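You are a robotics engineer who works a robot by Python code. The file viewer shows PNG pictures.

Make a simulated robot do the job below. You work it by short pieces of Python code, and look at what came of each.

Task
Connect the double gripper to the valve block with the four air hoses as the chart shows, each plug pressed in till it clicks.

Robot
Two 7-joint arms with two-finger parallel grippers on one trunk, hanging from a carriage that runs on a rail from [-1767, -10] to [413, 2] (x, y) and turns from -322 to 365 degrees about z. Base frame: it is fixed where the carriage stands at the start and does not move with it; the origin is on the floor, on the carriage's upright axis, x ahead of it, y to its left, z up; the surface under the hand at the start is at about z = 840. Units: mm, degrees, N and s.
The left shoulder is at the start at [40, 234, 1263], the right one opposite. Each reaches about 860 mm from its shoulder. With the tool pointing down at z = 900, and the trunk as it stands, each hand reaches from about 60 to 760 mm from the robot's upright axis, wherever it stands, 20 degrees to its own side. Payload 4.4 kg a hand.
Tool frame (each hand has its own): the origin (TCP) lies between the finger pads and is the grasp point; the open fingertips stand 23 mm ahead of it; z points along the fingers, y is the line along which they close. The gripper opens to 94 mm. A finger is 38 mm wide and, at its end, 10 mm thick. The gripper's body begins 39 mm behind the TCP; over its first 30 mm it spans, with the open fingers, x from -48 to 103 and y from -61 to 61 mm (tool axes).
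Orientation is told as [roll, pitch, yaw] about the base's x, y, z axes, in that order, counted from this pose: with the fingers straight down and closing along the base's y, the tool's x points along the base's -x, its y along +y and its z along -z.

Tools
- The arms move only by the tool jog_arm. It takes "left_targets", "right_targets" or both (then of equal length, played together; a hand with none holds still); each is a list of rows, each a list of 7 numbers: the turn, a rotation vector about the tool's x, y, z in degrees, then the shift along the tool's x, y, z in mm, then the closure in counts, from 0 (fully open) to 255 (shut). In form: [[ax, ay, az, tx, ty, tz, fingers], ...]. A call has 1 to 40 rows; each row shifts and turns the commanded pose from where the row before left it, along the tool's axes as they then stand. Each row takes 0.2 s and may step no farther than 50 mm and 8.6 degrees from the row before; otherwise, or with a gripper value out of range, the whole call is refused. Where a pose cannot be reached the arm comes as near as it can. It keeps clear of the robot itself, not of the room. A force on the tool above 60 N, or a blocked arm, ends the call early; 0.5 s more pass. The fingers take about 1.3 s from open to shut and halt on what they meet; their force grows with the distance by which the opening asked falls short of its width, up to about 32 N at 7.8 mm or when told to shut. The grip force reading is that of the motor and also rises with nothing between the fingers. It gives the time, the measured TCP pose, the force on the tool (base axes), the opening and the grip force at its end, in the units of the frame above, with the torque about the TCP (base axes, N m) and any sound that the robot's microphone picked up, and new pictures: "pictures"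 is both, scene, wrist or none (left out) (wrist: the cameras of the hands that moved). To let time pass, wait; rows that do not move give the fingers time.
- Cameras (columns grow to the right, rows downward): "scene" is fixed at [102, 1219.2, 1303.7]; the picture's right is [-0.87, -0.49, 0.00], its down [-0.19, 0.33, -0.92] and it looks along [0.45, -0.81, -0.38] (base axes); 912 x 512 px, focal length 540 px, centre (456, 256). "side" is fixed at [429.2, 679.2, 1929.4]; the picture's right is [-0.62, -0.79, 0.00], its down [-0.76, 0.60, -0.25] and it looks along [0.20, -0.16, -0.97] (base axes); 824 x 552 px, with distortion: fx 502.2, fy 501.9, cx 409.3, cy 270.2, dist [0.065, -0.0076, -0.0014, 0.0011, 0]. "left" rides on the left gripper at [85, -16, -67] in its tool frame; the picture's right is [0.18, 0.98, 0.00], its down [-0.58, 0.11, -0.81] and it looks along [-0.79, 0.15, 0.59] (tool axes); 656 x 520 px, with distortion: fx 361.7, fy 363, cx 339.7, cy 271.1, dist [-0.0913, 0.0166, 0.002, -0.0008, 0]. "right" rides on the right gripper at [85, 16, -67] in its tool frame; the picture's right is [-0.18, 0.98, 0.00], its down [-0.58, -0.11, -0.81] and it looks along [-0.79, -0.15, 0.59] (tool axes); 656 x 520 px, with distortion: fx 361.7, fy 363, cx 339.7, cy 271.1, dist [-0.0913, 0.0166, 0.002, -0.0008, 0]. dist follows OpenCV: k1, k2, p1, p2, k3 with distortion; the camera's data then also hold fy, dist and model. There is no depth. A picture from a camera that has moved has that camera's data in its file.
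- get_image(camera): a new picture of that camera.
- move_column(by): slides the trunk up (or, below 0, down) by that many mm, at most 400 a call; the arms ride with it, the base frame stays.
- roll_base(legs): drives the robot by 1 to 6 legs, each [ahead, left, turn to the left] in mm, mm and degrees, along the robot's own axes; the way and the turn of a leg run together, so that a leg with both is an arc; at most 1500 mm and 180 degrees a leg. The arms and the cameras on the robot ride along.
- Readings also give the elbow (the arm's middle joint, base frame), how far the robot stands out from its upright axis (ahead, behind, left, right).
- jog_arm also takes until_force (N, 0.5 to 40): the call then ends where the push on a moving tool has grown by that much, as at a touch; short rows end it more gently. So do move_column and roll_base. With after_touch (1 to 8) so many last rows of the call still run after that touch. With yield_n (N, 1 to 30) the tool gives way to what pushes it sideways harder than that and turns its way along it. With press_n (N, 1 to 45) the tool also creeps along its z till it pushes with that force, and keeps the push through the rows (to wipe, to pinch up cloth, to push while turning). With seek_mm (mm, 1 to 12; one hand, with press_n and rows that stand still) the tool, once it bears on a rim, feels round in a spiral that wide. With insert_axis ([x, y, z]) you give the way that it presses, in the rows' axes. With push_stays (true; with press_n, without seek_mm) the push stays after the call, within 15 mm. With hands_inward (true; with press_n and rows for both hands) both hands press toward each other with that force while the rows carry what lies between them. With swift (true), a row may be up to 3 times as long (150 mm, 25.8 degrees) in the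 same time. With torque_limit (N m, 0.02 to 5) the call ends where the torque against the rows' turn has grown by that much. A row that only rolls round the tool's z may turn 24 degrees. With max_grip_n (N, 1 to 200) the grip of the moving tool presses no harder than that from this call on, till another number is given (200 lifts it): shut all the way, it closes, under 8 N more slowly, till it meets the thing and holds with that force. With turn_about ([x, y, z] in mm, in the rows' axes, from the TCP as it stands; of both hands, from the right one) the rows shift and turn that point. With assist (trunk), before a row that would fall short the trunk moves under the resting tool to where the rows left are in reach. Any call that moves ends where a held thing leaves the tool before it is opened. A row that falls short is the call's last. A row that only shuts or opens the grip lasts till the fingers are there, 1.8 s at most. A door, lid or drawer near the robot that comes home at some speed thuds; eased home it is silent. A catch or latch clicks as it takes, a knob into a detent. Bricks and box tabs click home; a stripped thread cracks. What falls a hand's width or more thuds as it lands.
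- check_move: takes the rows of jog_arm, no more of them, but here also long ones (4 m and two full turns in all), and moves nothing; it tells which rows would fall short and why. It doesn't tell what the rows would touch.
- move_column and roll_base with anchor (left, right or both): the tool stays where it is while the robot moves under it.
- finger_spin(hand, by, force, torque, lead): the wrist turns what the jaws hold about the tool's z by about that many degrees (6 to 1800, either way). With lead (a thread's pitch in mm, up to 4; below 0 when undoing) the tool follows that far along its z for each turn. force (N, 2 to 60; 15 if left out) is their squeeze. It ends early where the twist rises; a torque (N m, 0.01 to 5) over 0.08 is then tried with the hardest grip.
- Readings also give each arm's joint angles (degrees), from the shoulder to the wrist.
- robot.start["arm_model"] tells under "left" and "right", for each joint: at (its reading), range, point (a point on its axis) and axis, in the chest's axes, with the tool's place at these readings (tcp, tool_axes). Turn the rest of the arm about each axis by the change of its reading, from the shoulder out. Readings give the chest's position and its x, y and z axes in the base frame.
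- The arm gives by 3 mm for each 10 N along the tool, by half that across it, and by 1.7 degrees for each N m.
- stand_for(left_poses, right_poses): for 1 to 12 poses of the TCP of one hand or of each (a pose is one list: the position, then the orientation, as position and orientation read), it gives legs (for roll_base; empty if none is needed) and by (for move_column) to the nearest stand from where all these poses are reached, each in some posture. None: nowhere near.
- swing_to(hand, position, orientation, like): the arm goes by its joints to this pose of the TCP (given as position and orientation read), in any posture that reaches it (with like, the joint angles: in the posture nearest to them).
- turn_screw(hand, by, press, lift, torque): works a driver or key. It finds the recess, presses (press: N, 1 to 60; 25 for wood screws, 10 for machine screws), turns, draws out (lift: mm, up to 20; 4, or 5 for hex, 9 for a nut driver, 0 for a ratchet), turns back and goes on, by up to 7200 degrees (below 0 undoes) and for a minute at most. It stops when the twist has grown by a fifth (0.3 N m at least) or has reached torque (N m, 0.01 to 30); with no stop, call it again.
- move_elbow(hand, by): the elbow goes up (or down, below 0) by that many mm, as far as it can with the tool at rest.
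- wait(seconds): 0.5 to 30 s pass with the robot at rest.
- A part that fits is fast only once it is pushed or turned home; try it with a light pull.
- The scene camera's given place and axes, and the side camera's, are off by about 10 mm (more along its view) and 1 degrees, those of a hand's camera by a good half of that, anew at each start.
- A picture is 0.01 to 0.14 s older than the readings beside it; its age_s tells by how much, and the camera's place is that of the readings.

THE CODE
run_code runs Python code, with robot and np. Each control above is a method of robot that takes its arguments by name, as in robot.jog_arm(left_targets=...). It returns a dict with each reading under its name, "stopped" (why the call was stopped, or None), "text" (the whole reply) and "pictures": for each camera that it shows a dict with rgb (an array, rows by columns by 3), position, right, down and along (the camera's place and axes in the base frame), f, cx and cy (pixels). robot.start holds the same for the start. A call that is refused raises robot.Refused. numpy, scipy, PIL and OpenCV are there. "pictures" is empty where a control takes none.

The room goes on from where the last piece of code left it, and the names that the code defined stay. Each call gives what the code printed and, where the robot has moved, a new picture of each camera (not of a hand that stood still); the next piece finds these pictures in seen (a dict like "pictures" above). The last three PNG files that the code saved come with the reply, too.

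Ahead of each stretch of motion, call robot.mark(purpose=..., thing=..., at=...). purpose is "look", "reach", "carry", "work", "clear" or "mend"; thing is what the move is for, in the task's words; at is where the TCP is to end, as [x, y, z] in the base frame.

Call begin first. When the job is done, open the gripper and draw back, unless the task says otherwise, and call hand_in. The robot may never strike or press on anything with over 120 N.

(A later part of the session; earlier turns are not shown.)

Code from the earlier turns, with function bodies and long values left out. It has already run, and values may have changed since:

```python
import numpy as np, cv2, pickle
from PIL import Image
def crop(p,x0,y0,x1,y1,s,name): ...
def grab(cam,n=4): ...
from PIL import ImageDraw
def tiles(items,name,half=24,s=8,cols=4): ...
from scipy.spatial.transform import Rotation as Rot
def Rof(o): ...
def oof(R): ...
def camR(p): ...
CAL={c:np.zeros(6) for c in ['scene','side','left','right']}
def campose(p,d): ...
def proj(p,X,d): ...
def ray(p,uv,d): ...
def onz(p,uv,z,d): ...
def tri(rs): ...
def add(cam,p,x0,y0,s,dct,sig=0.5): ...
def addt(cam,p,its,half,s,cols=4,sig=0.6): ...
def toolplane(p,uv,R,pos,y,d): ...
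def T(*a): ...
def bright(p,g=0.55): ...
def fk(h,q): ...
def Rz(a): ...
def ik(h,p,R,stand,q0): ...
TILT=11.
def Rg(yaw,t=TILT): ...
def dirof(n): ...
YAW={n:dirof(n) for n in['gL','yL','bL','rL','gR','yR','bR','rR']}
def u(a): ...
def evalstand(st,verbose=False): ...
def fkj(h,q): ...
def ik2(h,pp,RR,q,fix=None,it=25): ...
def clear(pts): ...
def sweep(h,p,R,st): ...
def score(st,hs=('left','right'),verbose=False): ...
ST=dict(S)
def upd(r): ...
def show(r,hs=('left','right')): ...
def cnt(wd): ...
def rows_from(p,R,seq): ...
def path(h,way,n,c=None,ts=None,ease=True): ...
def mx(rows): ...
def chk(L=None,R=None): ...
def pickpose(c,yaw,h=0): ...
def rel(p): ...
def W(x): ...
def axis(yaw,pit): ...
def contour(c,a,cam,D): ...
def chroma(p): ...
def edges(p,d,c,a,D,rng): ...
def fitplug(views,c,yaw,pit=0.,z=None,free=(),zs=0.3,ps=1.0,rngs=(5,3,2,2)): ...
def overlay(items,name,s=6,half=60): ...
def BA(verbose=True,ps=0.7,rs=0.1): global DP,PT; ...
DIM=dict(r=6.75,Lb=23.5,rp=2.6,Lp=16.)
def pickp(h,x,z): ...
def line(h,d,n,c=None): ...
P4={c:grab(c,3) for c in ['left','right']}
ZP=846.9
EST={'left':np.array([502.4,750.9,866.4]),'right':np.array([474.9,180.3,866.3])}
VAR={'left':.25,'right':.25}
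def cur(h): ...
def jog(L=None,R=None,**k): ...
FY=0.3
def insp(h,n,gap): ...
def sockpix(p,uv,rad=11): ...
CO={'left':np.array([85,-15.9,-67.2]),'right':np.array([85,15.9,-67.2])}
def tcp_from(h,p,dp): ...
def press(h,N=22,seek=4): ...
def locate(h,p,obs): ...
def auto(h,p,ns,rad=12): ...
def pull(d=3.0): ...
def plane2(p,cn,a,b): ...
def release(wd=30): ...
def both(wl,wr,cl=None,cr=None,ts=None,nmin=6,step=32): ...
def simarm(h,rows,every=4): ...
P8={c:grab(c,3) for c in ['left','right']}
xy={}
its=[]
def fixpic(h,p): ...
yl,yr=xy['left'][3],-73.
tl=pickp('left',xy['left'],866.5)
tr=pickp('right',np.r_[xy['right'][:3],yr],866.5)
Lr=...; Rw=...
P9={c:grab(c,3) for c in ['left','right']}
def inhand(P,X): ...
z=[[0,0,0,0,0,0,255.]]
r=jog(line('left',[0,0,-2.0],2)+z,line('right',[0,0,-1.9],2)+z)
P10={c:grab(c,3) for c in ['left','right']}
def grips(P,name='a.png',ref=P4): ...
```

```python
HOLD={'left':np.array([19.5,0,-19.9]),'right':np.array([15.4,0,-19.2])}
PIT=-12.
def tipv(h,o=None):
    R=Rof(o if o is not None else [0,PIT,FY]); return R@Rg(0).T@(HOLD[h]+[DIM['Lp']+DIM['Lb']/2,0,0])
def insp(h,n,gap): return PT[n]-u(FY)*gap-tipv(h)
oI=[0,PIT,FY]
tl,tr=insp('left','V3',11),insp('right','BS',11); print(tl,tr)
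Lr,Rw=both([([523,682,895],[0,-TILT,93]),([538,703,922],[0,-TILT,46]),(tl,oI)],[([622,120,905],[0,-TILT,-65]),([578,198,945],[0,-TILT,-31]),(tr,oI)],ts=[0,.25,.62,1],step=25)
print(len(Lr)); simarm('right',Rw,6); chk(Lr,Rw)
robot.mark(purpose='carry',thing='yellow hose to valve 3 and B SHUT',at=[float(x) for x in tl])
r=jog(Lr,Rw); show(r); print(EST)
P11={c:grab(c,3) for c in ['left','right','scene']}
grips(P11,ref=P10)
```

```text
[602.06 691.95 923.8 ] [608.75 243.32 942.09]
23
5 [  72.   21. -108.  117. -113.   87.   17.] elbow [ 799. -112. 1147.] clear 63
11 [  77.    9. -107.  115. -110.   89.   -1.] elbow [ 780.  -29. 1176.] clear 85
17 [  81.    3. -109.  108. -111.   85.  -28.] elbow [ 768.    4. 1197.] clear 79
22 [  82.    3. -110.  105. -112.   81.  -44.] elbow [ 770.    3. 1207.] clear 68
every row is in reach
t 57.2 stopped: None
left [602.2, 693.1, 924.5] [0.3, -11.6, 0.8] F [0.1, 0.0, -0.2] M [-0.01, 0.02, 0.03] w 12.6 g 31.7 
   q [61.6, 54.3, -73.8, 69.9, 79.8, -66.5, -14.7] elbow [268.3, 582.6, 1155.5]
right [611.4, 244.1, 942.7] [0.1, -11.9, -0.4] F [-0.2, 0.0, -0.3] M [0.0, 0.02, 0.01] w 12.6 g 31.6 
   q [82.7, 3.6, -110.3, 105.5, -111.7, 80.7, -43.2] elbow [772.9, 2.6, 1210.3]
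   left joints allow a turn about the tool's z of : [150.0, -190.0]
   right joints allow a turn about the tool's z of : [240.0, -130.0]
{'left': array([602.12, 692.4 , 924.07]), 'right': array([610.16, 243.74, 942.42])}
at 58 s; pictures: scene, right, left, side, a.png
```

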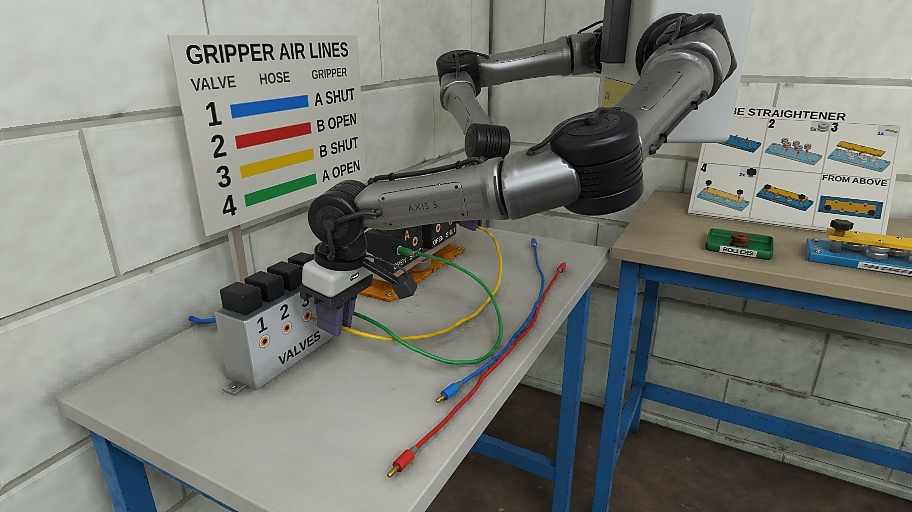

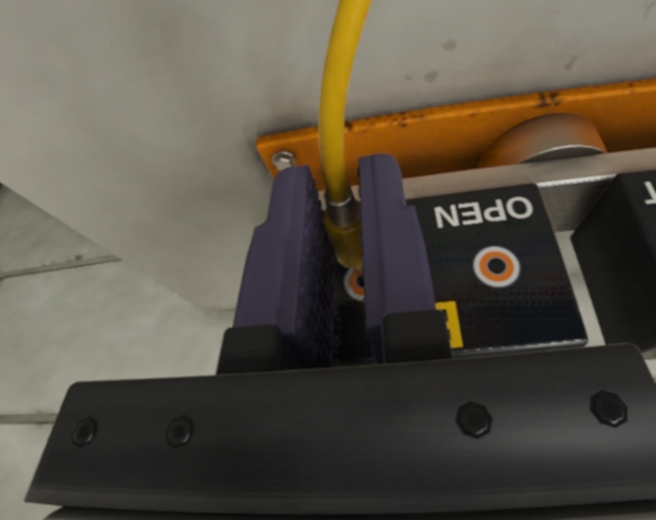

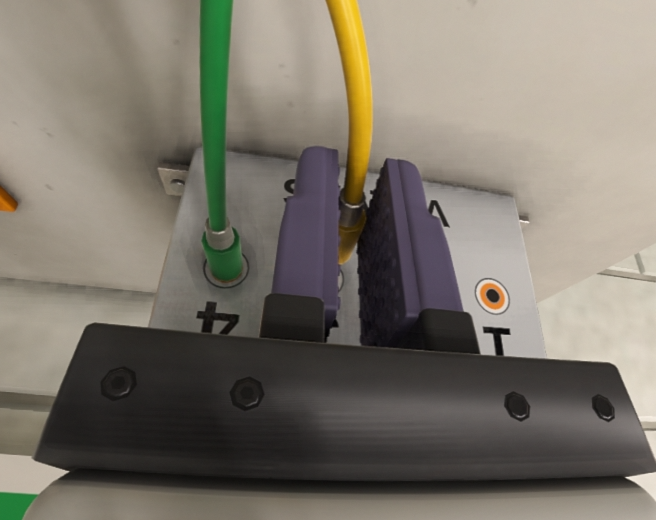

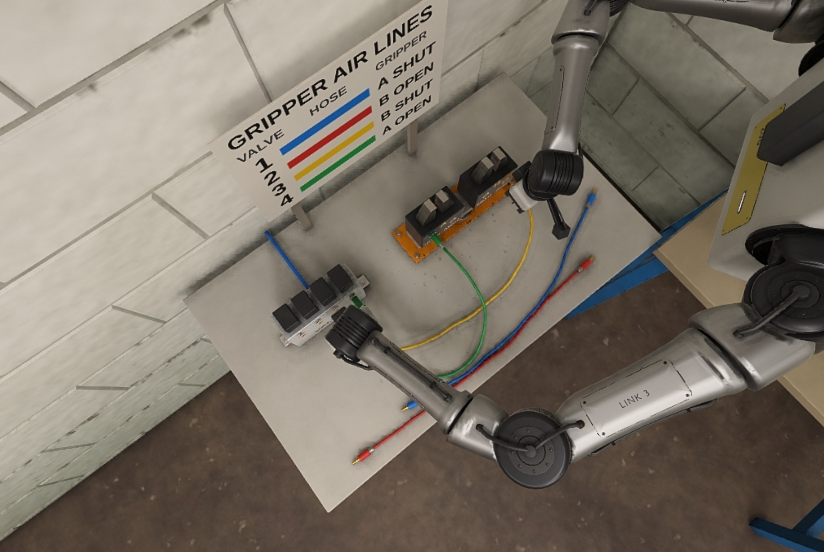

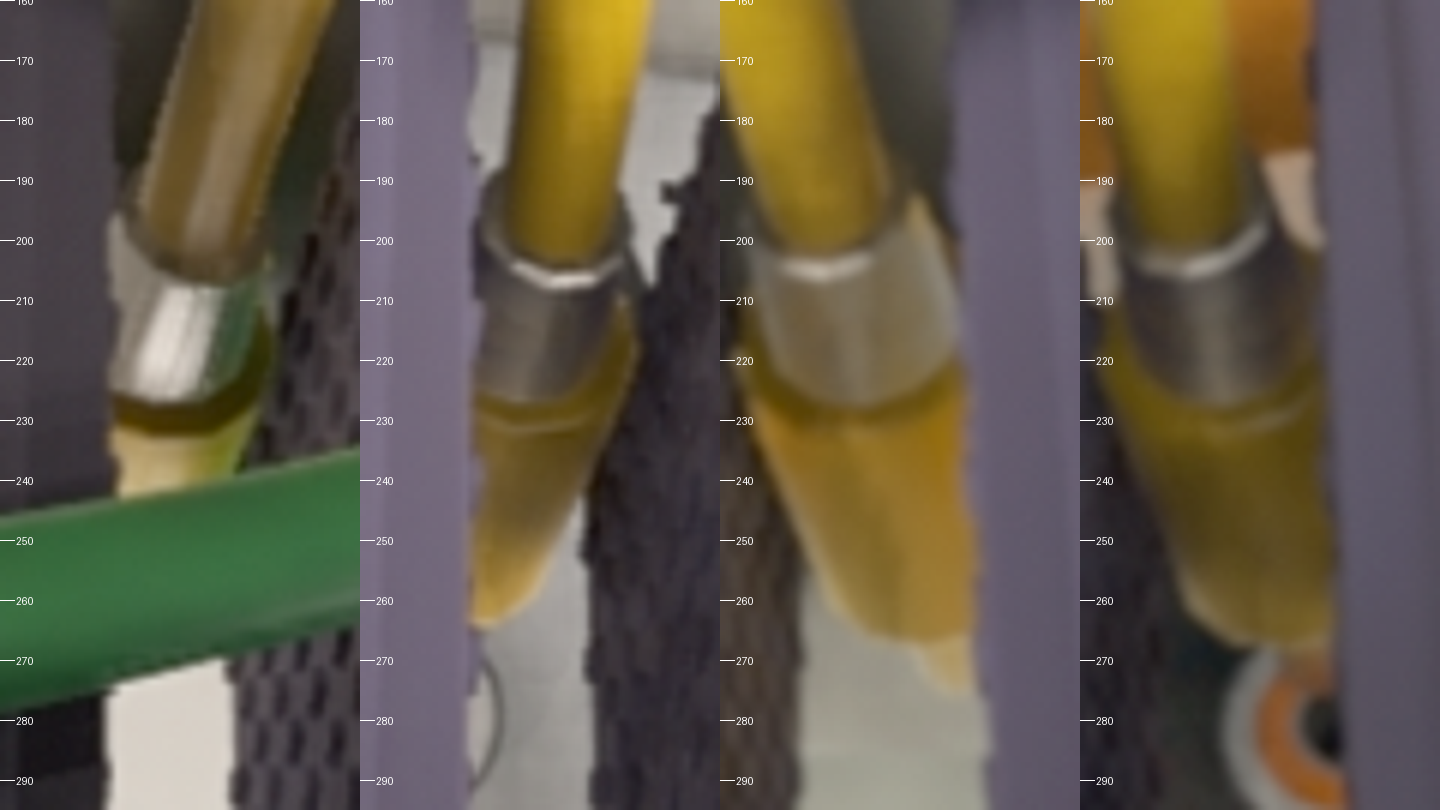

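```python
def offs(h,p,n,obs):
    t,res=locate(h,p,obs); tip=t+tipv(h,ST[h+'_orientation']); d=PT[n]-tip
    print(h,'TCP',t,'res %.1f'%res,'socket-tip',d); return d
o=auto('left',P11['left'],['V1'],14); o['V3']=((323.3,279),1.2); o['V4']=((226.3,270),1.2); dl=offs('left',P11['left'],'V3',o)
o=auto('right',P11['right'],['BO'],15); o['BS']=((363.6,281),1.0); o['bFR']=((284,160),1.5); dr=offs('right',P11['right'],'BS',o)
crop(bright(P11['scene'],.8),285,290,345,340,14,'a.png')
t=PT['V3']-dl; print((proj(P11['scene'],t,CAL['scene'])-[285,290])*14,(proj(P11['scene'],PT['V3'],CAL['scene'])-[285,290])*14)
```

```text
left TCP [603.32 692.9  923.51] res 1.5 socket-tip [ 9.88 -1.45  0.62]
right TCP [611.78 243.2  941.26] res 0.5 socket-tip [8.   0.66 0.91]
[375.99 390.77] [315.77 359.1 ]
at 58 s; pictures: a.png
```

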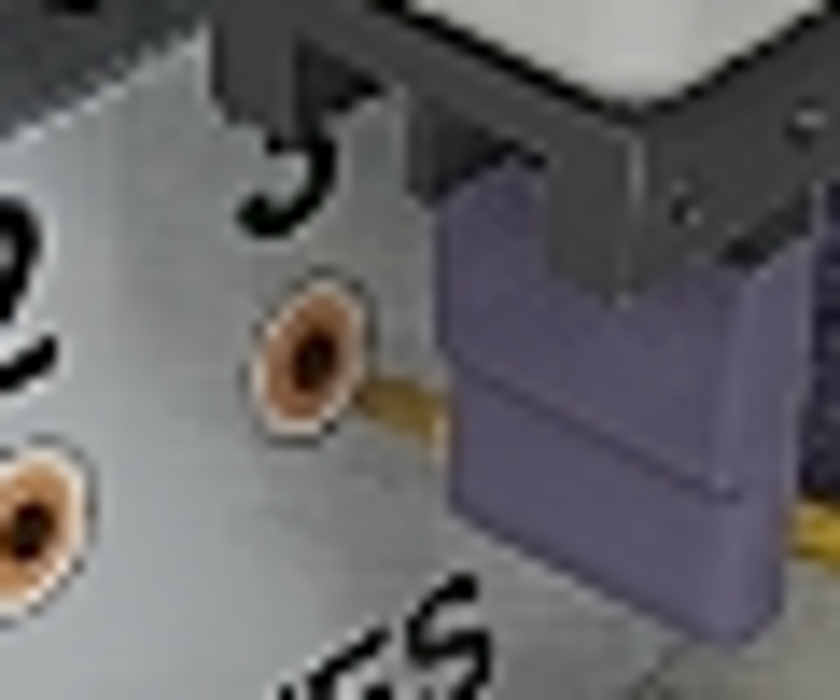

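```python
def seat(dl,dr,nl,nr,col,N=18):
    robot.mark(purpose='work',thing=f'{col} plug into {nl[1]}',at=[float(x) for x in insp('left',nl[0],-16)])
    jog(line('left',dl-[3.5,0,0],2),line('right',dr-[3.5,0,0],2))
    r=press('left',N); show(r,['left']); print(' wanted',insp('left',nl[0],-16))
    if 'snap' not in str(r.get('heard')): return False
    robot.mark(purpose='work',thing=f'{col} plug into {nr[1]}',at=[float(x) for x in insp('right',nr[0],-16)])
    r=press('right',N); show(r); print(' wanted',insp('right',nr[0],-16))
    return 'snap' in str(r.get('heard'))
ok=seat(dl,dr,('V3','valve 3'),('BS','B SHUT'),'yellow'); print(ok)
```

```text
t 63.2 stopped: stopped in row 3 (left hand): it sank and bears again, or is held from two sides; the commanded pose is now the measured one
left [627.6, 692.4, 925.2] [0.3, -9.4, 1.0] F [-4.7, 0.1, -1.0] M [-0.02, 0.16, 0.0] w 12.6 g 31.8 
   q [63.7, 49.4, -73.8, 64.0, 78.8, -69.8, -15.4] elbow [306.3, 575.3, 1156.7]
   left_mean force : [-6.0, 0.37, 1.23]
   right_mean force : [-0.05, 0.21, -0.29]
   left joints allow a turn about the tool's z of : [150.0, -190.0]
   the left tool went since the first touch : [11.7, 0.3, 1.2]
   heard : snap
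   stopped in row 3 (left hand) : it sank and bears again, or is held from two sides; the commanded pose is now the measured one
 wanted [629.06 692.09 923.8 ]
t 68.0 stopped: stopped in row 3 (right hand): it sank and bears again, or is held from two sides; the commanded pose is now the measured one
left [627.7, 692.5, 925.4] [0.3, -9.2, 0.9] F [-3.8, -1.0, -1.4] M [-0.04, 0.06, -0.04] w 12.5 g 32.3 
   q [63.8, 49.2, -73.8, 63.8, 78.9, -70.0, -15.5] elbow [304.5, 576.6, 1157.0]
right [635.8, 244.4, 944.4] [0.2, -9.4, 0.4] F [-3.8, 0.8, -0.4] M [0.0, 0.02, 0.0] w 12.5 g 32.0 
   q [83.1, 6.6, -109.3, 103.7, -109.6, 78.2, -49.1] elbow [782.3, -13.8, 1211.9]
   left_mean force : [-3.23, -0.06, -0.86]
   right_mean force : [-5.79, 0.45, 1.12]
   right joints allow a turn about the tool's z of : [250.0, -130.0]
   the right tool went since the first touch : [11.3, -0.2, 1.4]
   heard : snap
   stopped in row 3 (right hand) : it sank and bears again, or is held from two sides; the commanded pose is now the measured one
 wanted [635.75 243.46 942.09]
True
at 68 s; pictures: scene, right, left, side
```

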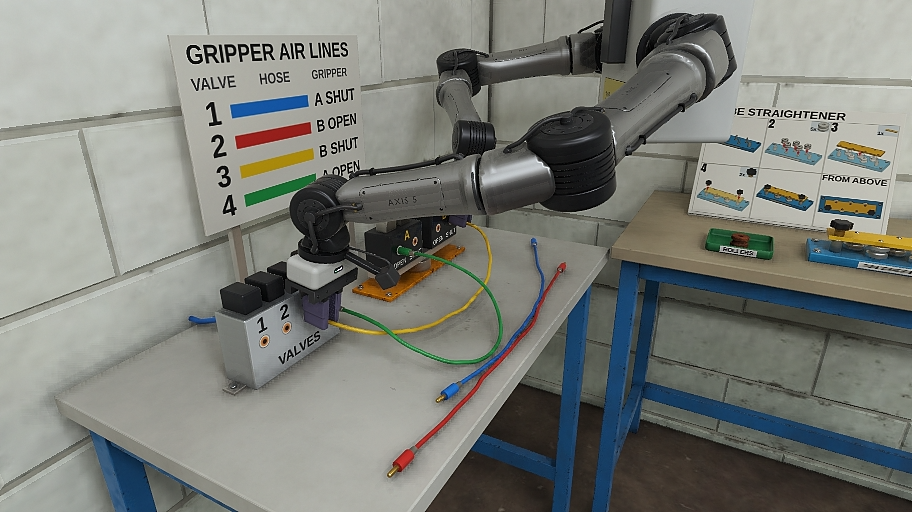

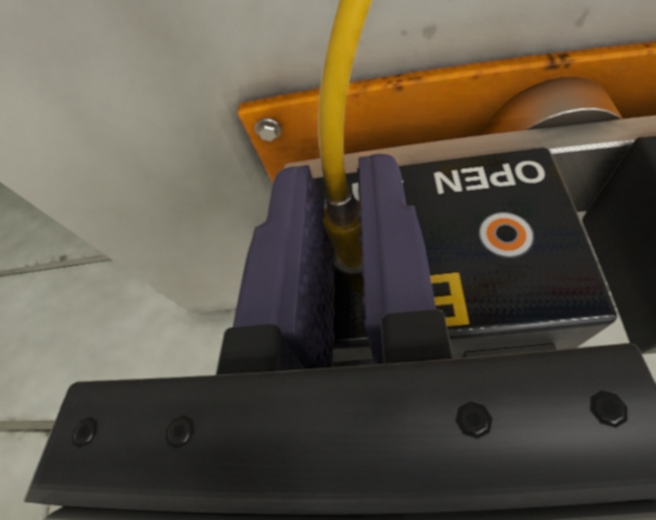

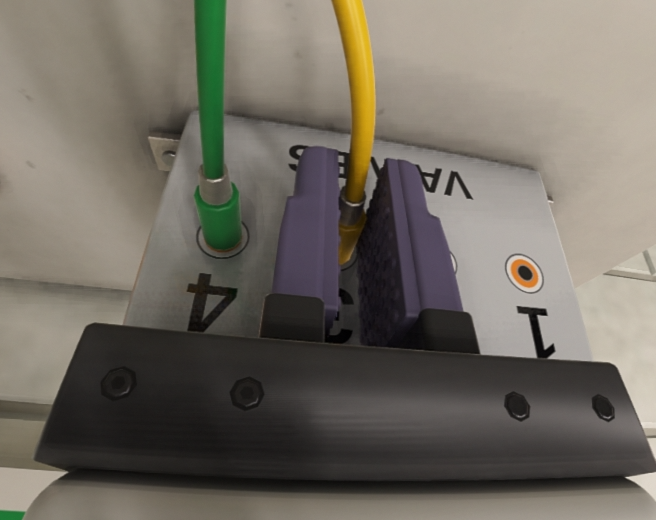

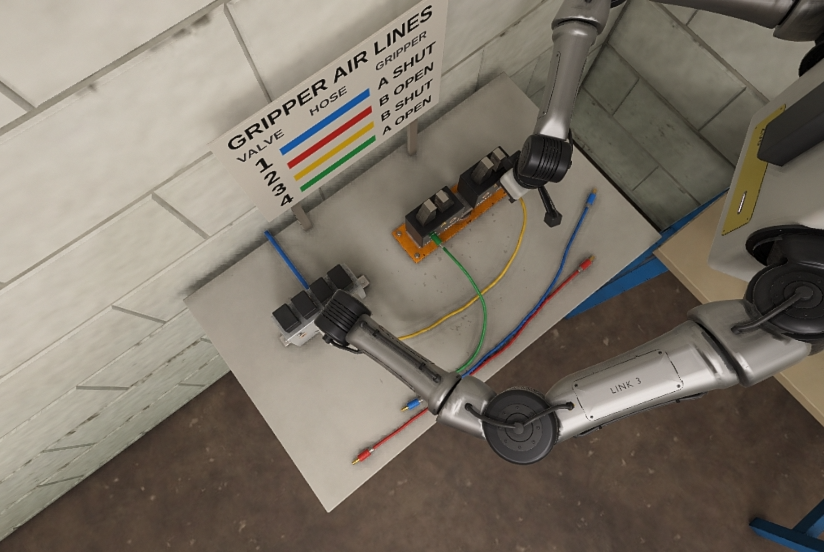

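```python
robot.mark(purpose='work',thing='yellow plugs: light pull',at=[float(x) for x in EST['left']-[6,0,0]])
r=pull(6.0)
held=r['left_mean force'][0]>2.5 and r['right_mean force'][0]>2.5; print(held)
if held:
    robot.mark(purpose='clear',thing='yellow plugs',at=[610.,692.,965.])
    r=release(28); print(r['left_width'],r['right_width'],r['left_position'],r['right_position'],r.get('heard'))
    for h in EST: EST[h]=np.array(r[h+'_position'])-[2,0,0]; VAR[h]=4
    P12={c:grab(c,2) for c in ['left','right']}
    tl=pickpose(PT['rL'],91.5,70); tr=pickpose(PT['rR'],-88,70)
    Lr,Rw=both([([608,694,968],[0,-TILT,5]),([505,755,980],[0,-TILT,48]),(tl,[0,-TILT,91.5])],[([615,243,985],[0,-TILT,-4]),([520,228,995],[0,-TILT,-46]),(tr,[0,-TILT,-88])],cnt(34),cnt(32),ts=[0,.22,.6,1])
    print(len(Lr)); simarm('right',Rw,5); chk(Lr,Rw)
```

```text
t 69.0 stopped: None
left [627.6, 692.3, 925.2] [0.3, -9.6, 1.0] F [3.3, 0.6, -3.5] M [0.01, 0.07, 0.04] w 12.6 g 31.7 
   q [63.5, 49.7, -73.7, 64.5, 78.8, -69.7, -15.2] elbow [299.5, 576.6, 1155.5]
right [635.7, 244.4, 944.3] [0.4, -9.8, 0.3] F [4.3, 3.3, -3.8] M [0.05, 0.05, 0.08] w 12.5 g 32.0 
   q [83.0, 6.4, -109.4, 104.0, -109.9, 78.3, -48.5] elbow [780.3, -12.9, 1209.8]
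   left_mean force : [3.19, 1.1, -2.98]
   right_mean force : [4.28, 2.77, -4.03]
   left joints allow a turn about the tool's z of : [150.0, -190.0]
   right joints allow a turn about the tool's z of : [240.0, -130.0]
True
28.5 28.6 [627.6, 692.3, 925.2] [635.7, 244.5, 944.2] None
22
4 [  86.    5. -107.  107. -107.   83.  -43.] elbow [ 780.   -5. 1230.] clear 85
9 [  84.    1. -104.  110. -103.   90.  -14.] elbow [ 763.   22. 1219.] clear 102
14 [  78.   -6. -102.  111. -100.   95.   27.] elbow [ 731.   54. 1184.] clear 119
19 [  70.  -10. -104.  109. -103.   93.   54.] elbow [ 700.   68. 1138.] clear 93
21 [  68.  -11. -105.  108. -104.   93.   60.] elbow [ 691.   70. 1125.] clear 88
every row is in reach
at 71 s; pictures: scene, right, left, side
```

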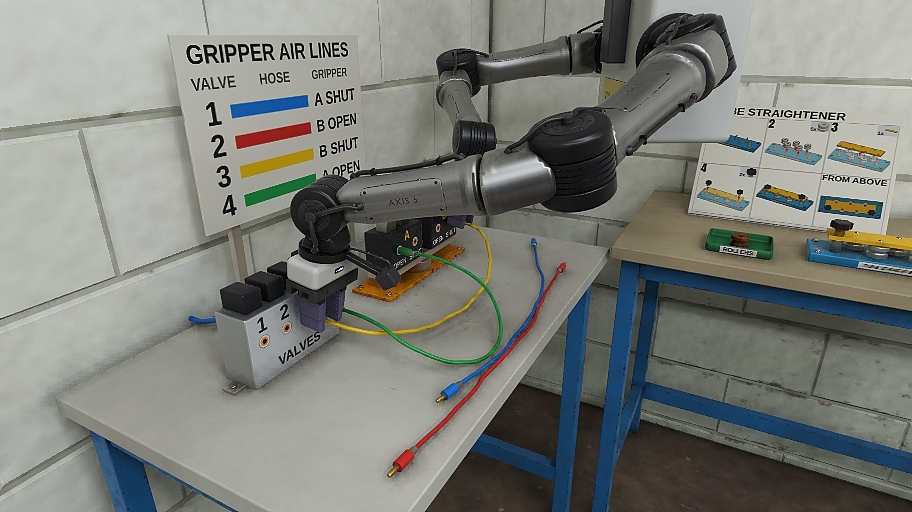

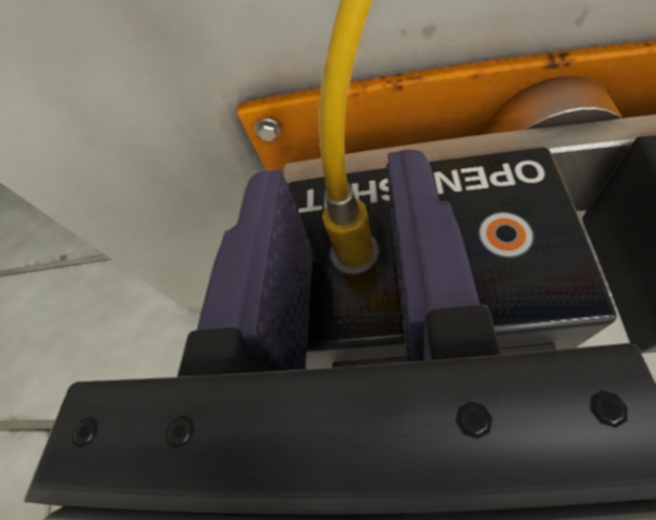

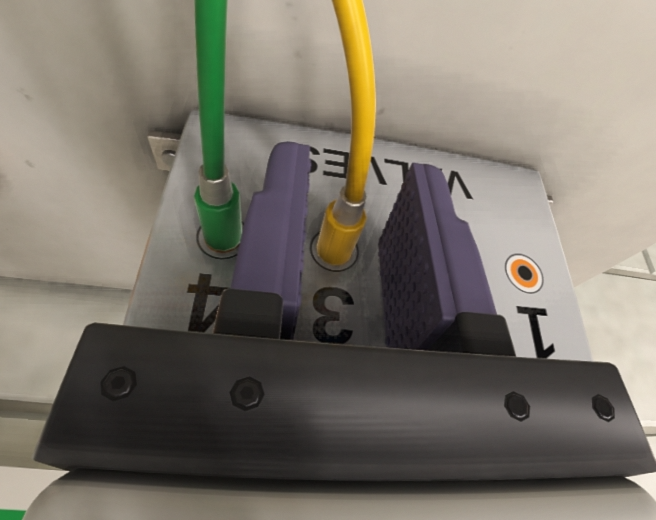

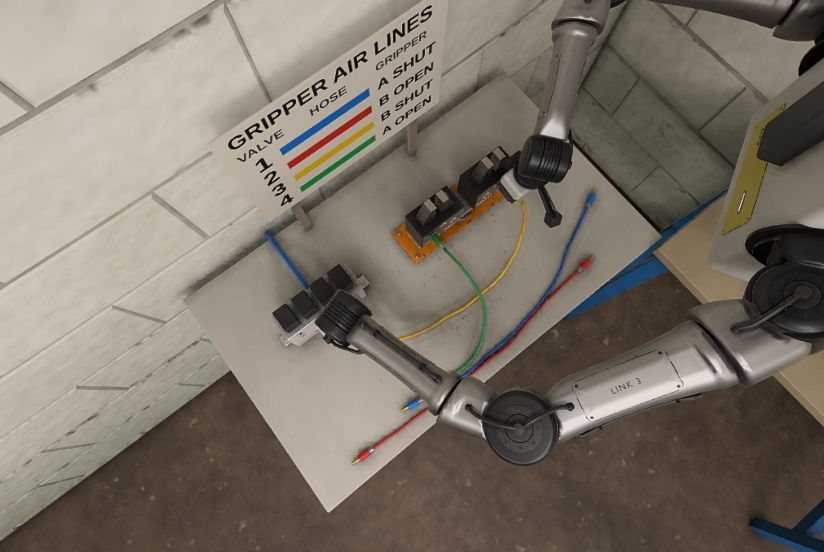

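```python
robot.mark(purpose='reach',thing='red hose plugs',at=[float(x) for x in tl])
r=jog(Lr,Rw); show(r)
P13={c:grab(c,3) for c in ['left','right']}
for h in EST:
    t=P13[h]['position']-cur(h)[1]@CO[h]; print(h,EST[h],t); EST[h]=(EST[h]+t)/2; VAR[h]=.3
xr={}; its=[]
for h,n in(('left','rL'),('right','rR')):
    p=fixpic(h,P13[h]); xr[h],D,e,m=fitplug([(h,p)],PT[n],YAW[n],z=ZP,ps=1.5,rngs=(7,4,2,2)); print(h,PT[n],xr[h],e,m); its.append((h,p,xr[h],D))
overlay(its,'a.png')
```

```text
t 75.5 stopped: None
left [398.7, 808.1, 939.0] [-0.2, -11.0, 91.2] F [0.0, -0.1, 0.5] M [0.01, 0.0, -0.01] w 34.5 g 0.0 
   q [54.4, 73.7, -70.3, 72.5, 75.0, -67.8, 63.3] elbow [149.9, 587.8, 1195.0]
right [416.2, 216.9, 938.1] [0.2, -11.2, -87.7] F [1.5, -0.1, 0.2] M [-0.01, -0.01, 0.0] w 32.4 g 0.0 
   q [68.7, -11.9, -104.9, 107.8, -103.6, 92.9, 60.1] elbow [689.4, 71.7, 1125.1]
   left joints allow a turn about the tool's z of : [230.0, -110.0]
   right joints allow a turn about the tool's z of : [120.0, -230.0]
left [398.87 807.95 938.78] [398.52 807.82 940.1 ]
right [416.53 216.98 937.96] [416.82 216.9  938.34]
left [400.03 823.34 846.85] [400.49 822.44 846.67  86.74   1.15] 0.26781756771660525 41
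right [420.2  200.98 846.72] [419.78 201.81 846.8  -86.53   1.4 ] 0.19707969504963443 41
at 76 s; pictures: scene, right, left, side, a.png
```

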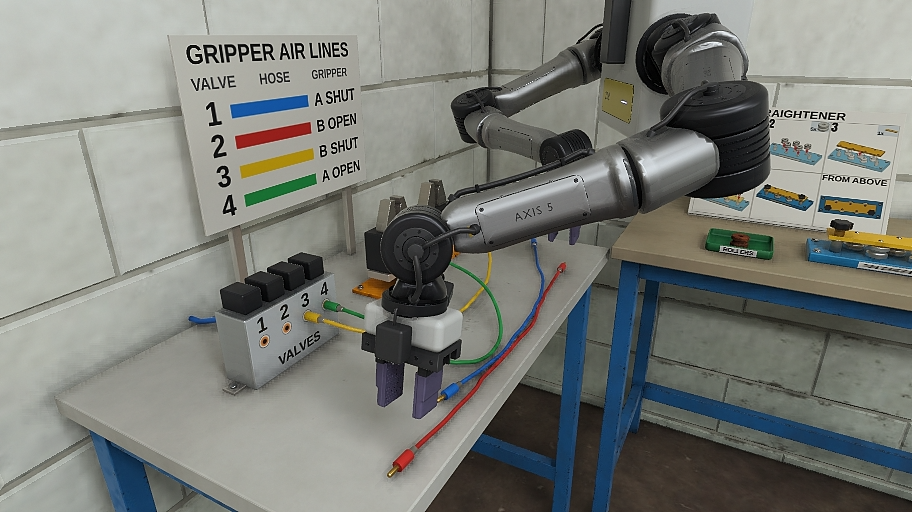

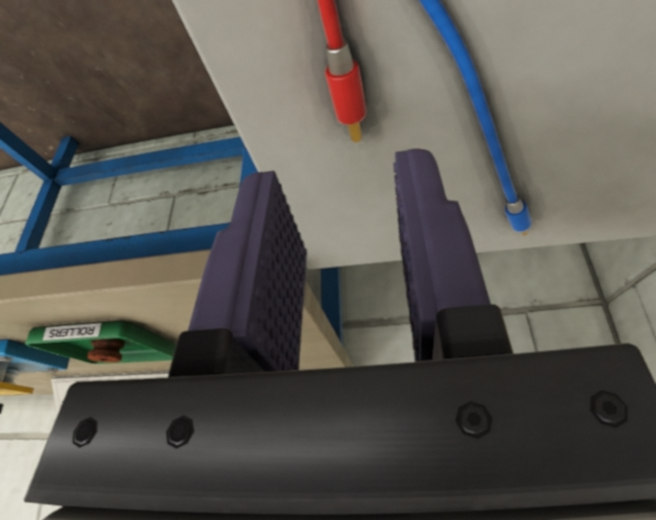

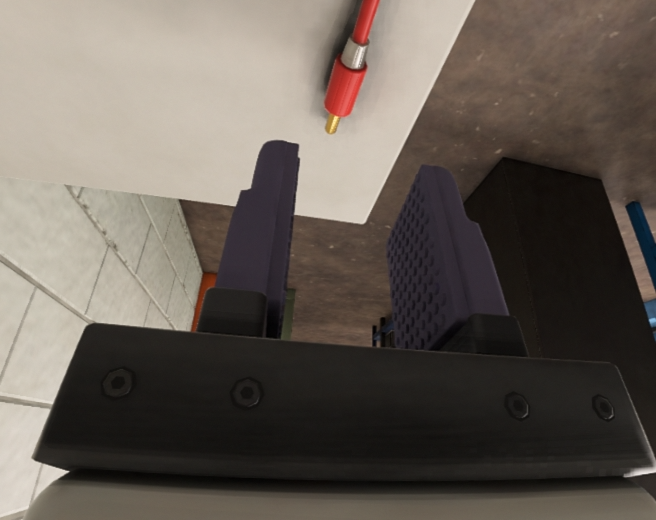

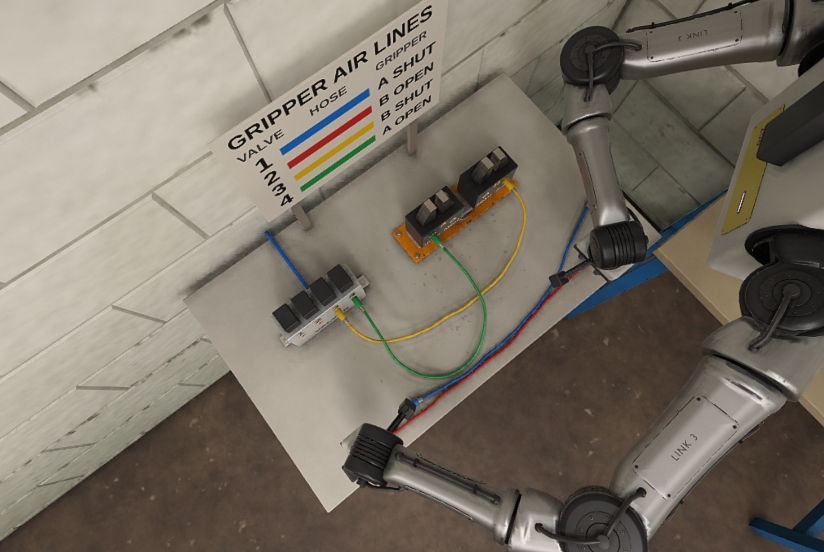

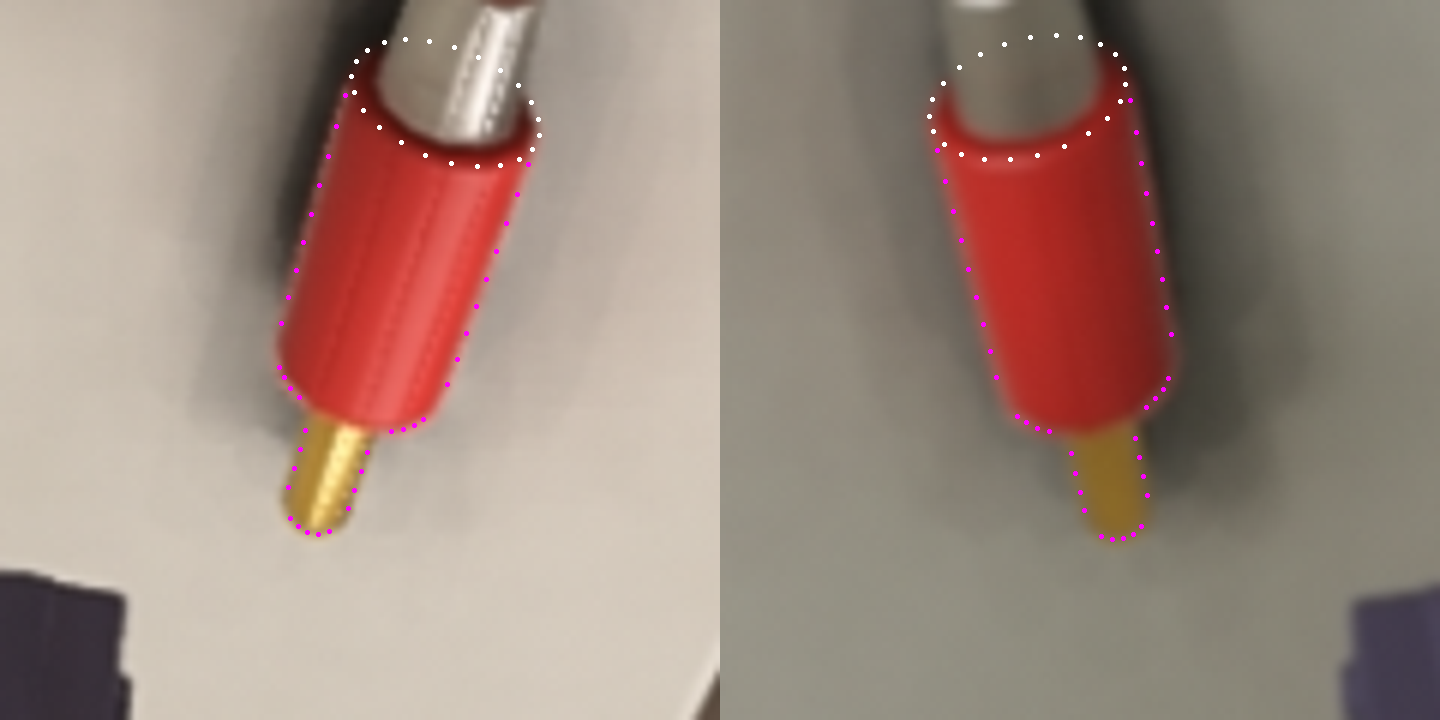

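```python
def down(X,yl,yr,thing,n=8,cl=None,cr=None):
    tl=pickp('left',np.r_[X['left'][:3],yl],865.8); tr=pickp('right',np.r_[X['right'][:3],yr],865.8)
    Lr,Rw=both([(tl+[0,0,22],[0,-TILT,yl]),(tl+[0,0,4],[0,-TILT,yl]),(tl,[0,-TILT,yl])],[(tr+[0,0,22],[0,-TILT,yr]),(tr+[0,0,4],[0,-TILT,yr]),(tr,[0,-TILT,yr])],cl,cr,ts=[0,.45,.75,1],nmin=n)
    robot.mark(purpose='reach',thing=thing,at=[float(x) for x in tl])
    r=jog(Lr,Rw); show(r); return r
r=down(xr,xr['left'][3],xr['right'][3],'red hose plugs',9)
P14={c:grab(c,2) for c in ['left','right']}
inhand(P14,xr)
if not r['stopped'] and max(r['left_position'][2],r['right_position'][2])<867.3 and max(r['left_wrist_force'][2],r['right_wrist_force'][2])<8:
    z=[[0,0,0,0,0,0,255.]]; r=jog(z,z); show(r)
    P15={c:grab(c,3) for c in ['left','right']}; grips(P15,'b.png',ref=P11)
```

```text
t 77.6 stopped: None
left [400.2, 803.1, 865.5] [0.0, -11.0, 87.1] F [-0.8, -1.2, 3.9] M [-0.11, -0.11, -0.03] w 34.5 g 0.5 
   q [50.2, 68.8, -74.3, 65.9, 75.7, -58.5, 58.7] elbow [171.8, 586.4, 1166.4]
right [420.6, 217.7, 865.7] [0.0, -10.5, -86.7] F [-0.5, 0.0, 1.7] M [0.09, 0.07, -0.03] w 32.4 g 0.9 
   q [63.5, -11.3, -111.9, 101.2, -110.2, 86.6, 55.0] elbow [681.1, 58.0, 1091.0]
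   left joints allow a turn about the tool's z of : [230.0, -110.0]
   right joints allow a turn about the tool's z of : [130.0, -230.0]
left [400.25 823.85 845.18  86.93   0.21] 0.5132904726708354 37 rel [ 20.24   0.53 -20.49]
right [419.09 201.22 846.33 -86.72  -0.04] 0.3322146222813874 37 rel [ 15.88  -1.42 -19.43]
t 78.6 stopped: None
left [399.4, 802.7, 865.9] [0.0, -10.9, 87.2] F [-1.6, -1.1, 5.8] M [-0.03, 0.04, 0.01] w 12.4 g 31.8 
   q [50.1, 68.8, -74.2, 65.8, 75.8, -58.5, 58.5] elbow [169.2, 586.2, 1166.4]
right [420.2, 217.5, 866.1] [0.0, -10.4, -86.7] F [0.3, -1.3, 3.6] M [0.05, -0.01, -0.03] w 12.6 g 32.1 
   q [63.5, -11.3, -111.9, 101.3, -110.3, 86.6, 55.1] elbow [681.1, 58.0, 1091.0]
   left_mean force : [-0.23, -1.18, 5.2]
   right_mean force : [-0.32, 0.3, 3.12]
   left joints allow a turn about the tool's z of : [230.0, -110.0]
   right joints allow a turn about the tool's z of : [130.0, -230.0]
at 79 s; pictures: scene, right, left, side, a.png, b.png
```

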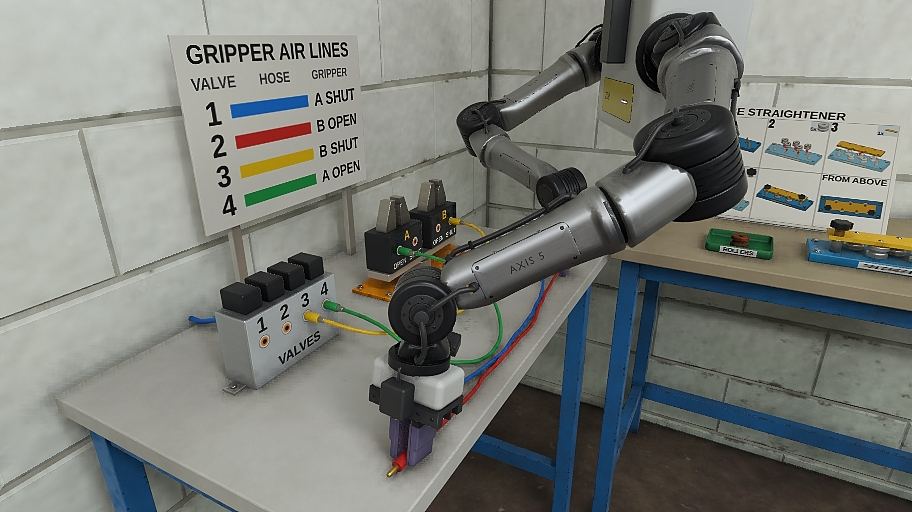

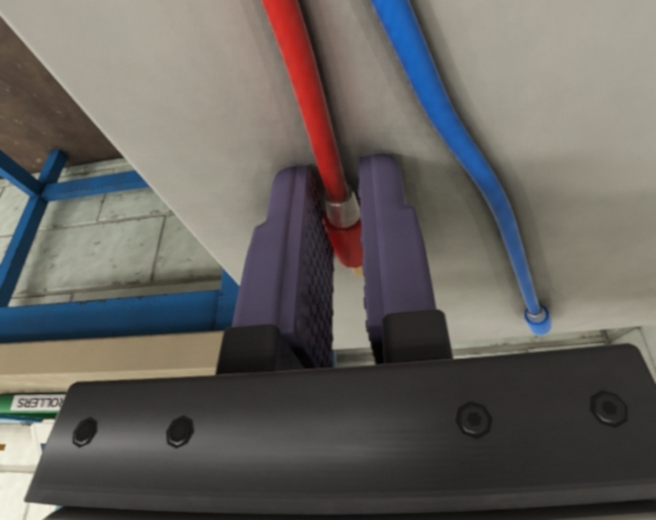

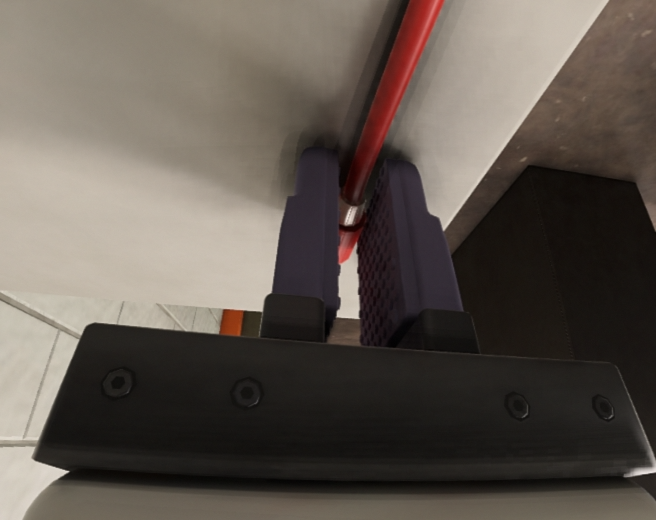

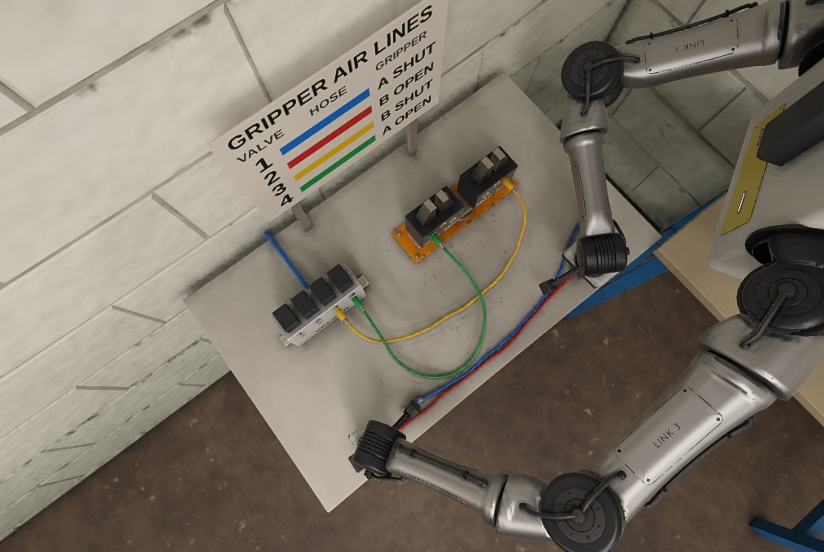

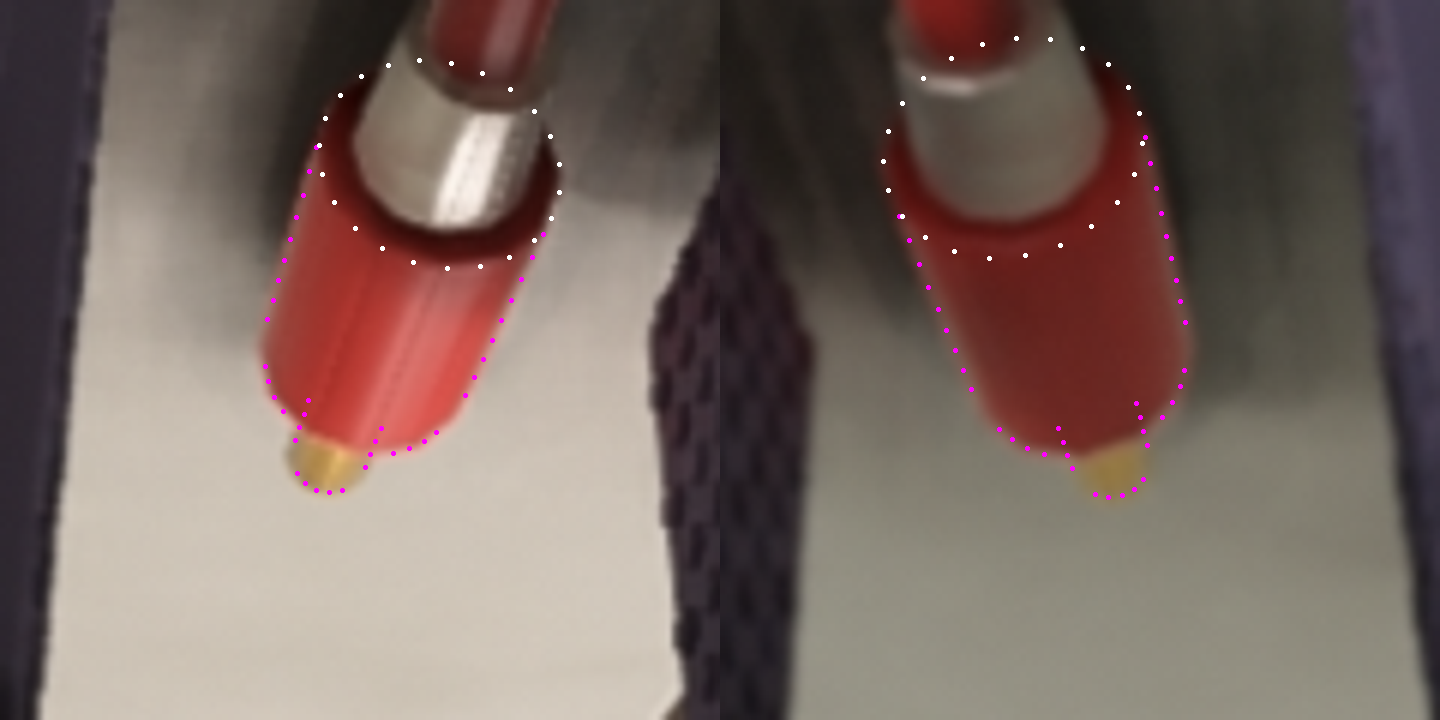

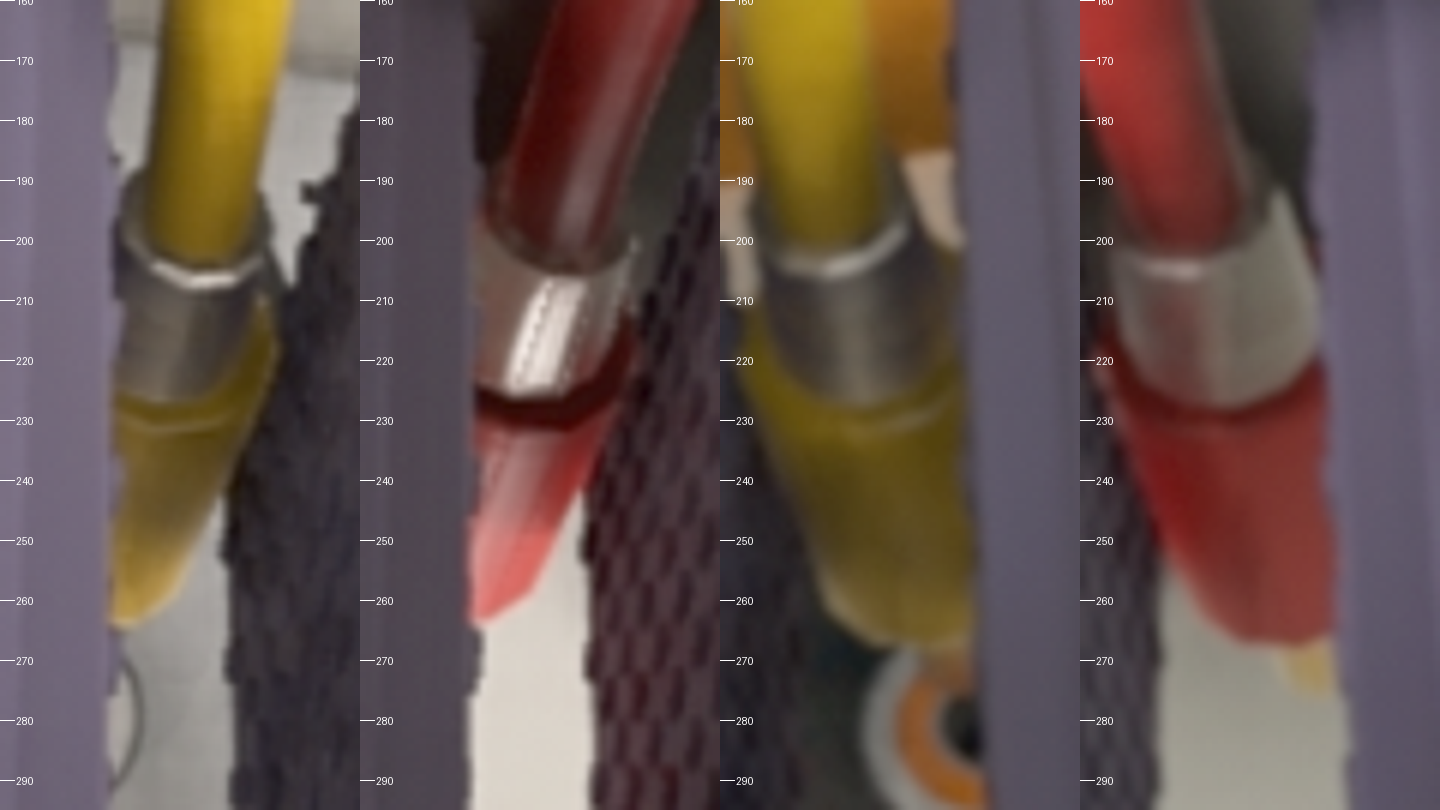

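```python
HOLD={'left':np.array([19.5,0,-20.0]),'right':np.array([15.5,0,-19.2])}
PIT=-12.3; oI=[0,PIT,FY]
tl,tr=insp('left','V2',11),insp('right','BO',11); print(tl,tr)
Lr,Rw=both([([400,797,940],[0,-TILT,80]),([505,752,1008],[0,-TILT,38]),([588,735,968],[0,PIT,5]),(tl,oI)],[([420,223,940],[0,-TILT,-79]),([510,270,1018],[0,-TILT,-38]),([594,296,984],[0,PIT,-5]),(tr,oI)],ts=[0,.22,.52,.8,1],step=28)
print(len(Lr)); simarm('right',Rw,6)
a=robot.check_move(left_targets=Lr,right_targets=Rw)['text']; print(a); assert 'every row' in a
robot.mark(purpose='carry',thing='red hose to valve 2 and B OPEN',at=[float(x) for x in tl])
r=jog(Lr,Rw); show(r); print(EST)
P16={c:grab(c,3) for c in ['left','right','scene']}
grips(P16,ref=P11)
```

```text
[601.92 734.29 923.68] [608.58 297.61 941.79]
26
5 [  69.  -12. -107.  106. -104.   92.   53.] elbow [ 687.   74. 1127.] clear 86
11 [ 81. -10. -99. 105. -98.  95.  14.] elbow [ 716.   76. 1205.] clear 135
17 [  85.   -4. -104.   99. -104.   88.  -36.] elbow [ 744.   47. 1225.] clear 114
23 [  82.   -3. -108.   95. -109.   82.  -48.] elbow [ 748.   38. 1207.] clear 75
25 [  82.   -3. -108.   94. -110.   81.  -49.] elbow [ 747.   39. 1201.] clear 66
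every row is in reach
t 84.2 stopped: None
left [603.6, 732.4, 920.5] [0.0, -12.0, 0.2] F [-0.6, -0.2, -1.3] M [-0.01, -0.05, 0.02] w 12.5 g 32.1 
   q [60.9, 50.8, -68.8, 57.9, 80.9, -67.9, -25.3] elbow [291.9, 575.0, 1148.5]
right [608.3, 298.1, 940.5] [-0.6, -12.4, 0.4] F [0.1, 0.7, -1.0] M [-0.01, 0.0, -0.03] w 12.6 g 31.8 
   q [81.6, -3.4, -108.7, 93.7, -109.2, 80.9, -48.9] elbow [745.1, 40.6, 1200.6]
   left joints allow a turn about the tool's z of : [140.0, -200.0]
   right joints allow a turn about the tool's z of : [250.0, -120.0]
{'left': array([603.6, 732.4, 920.5]), 'right': array([608.38, 297.96, 940.86])}
at 84 s; pictures: scene, right, left, side, a.png
```

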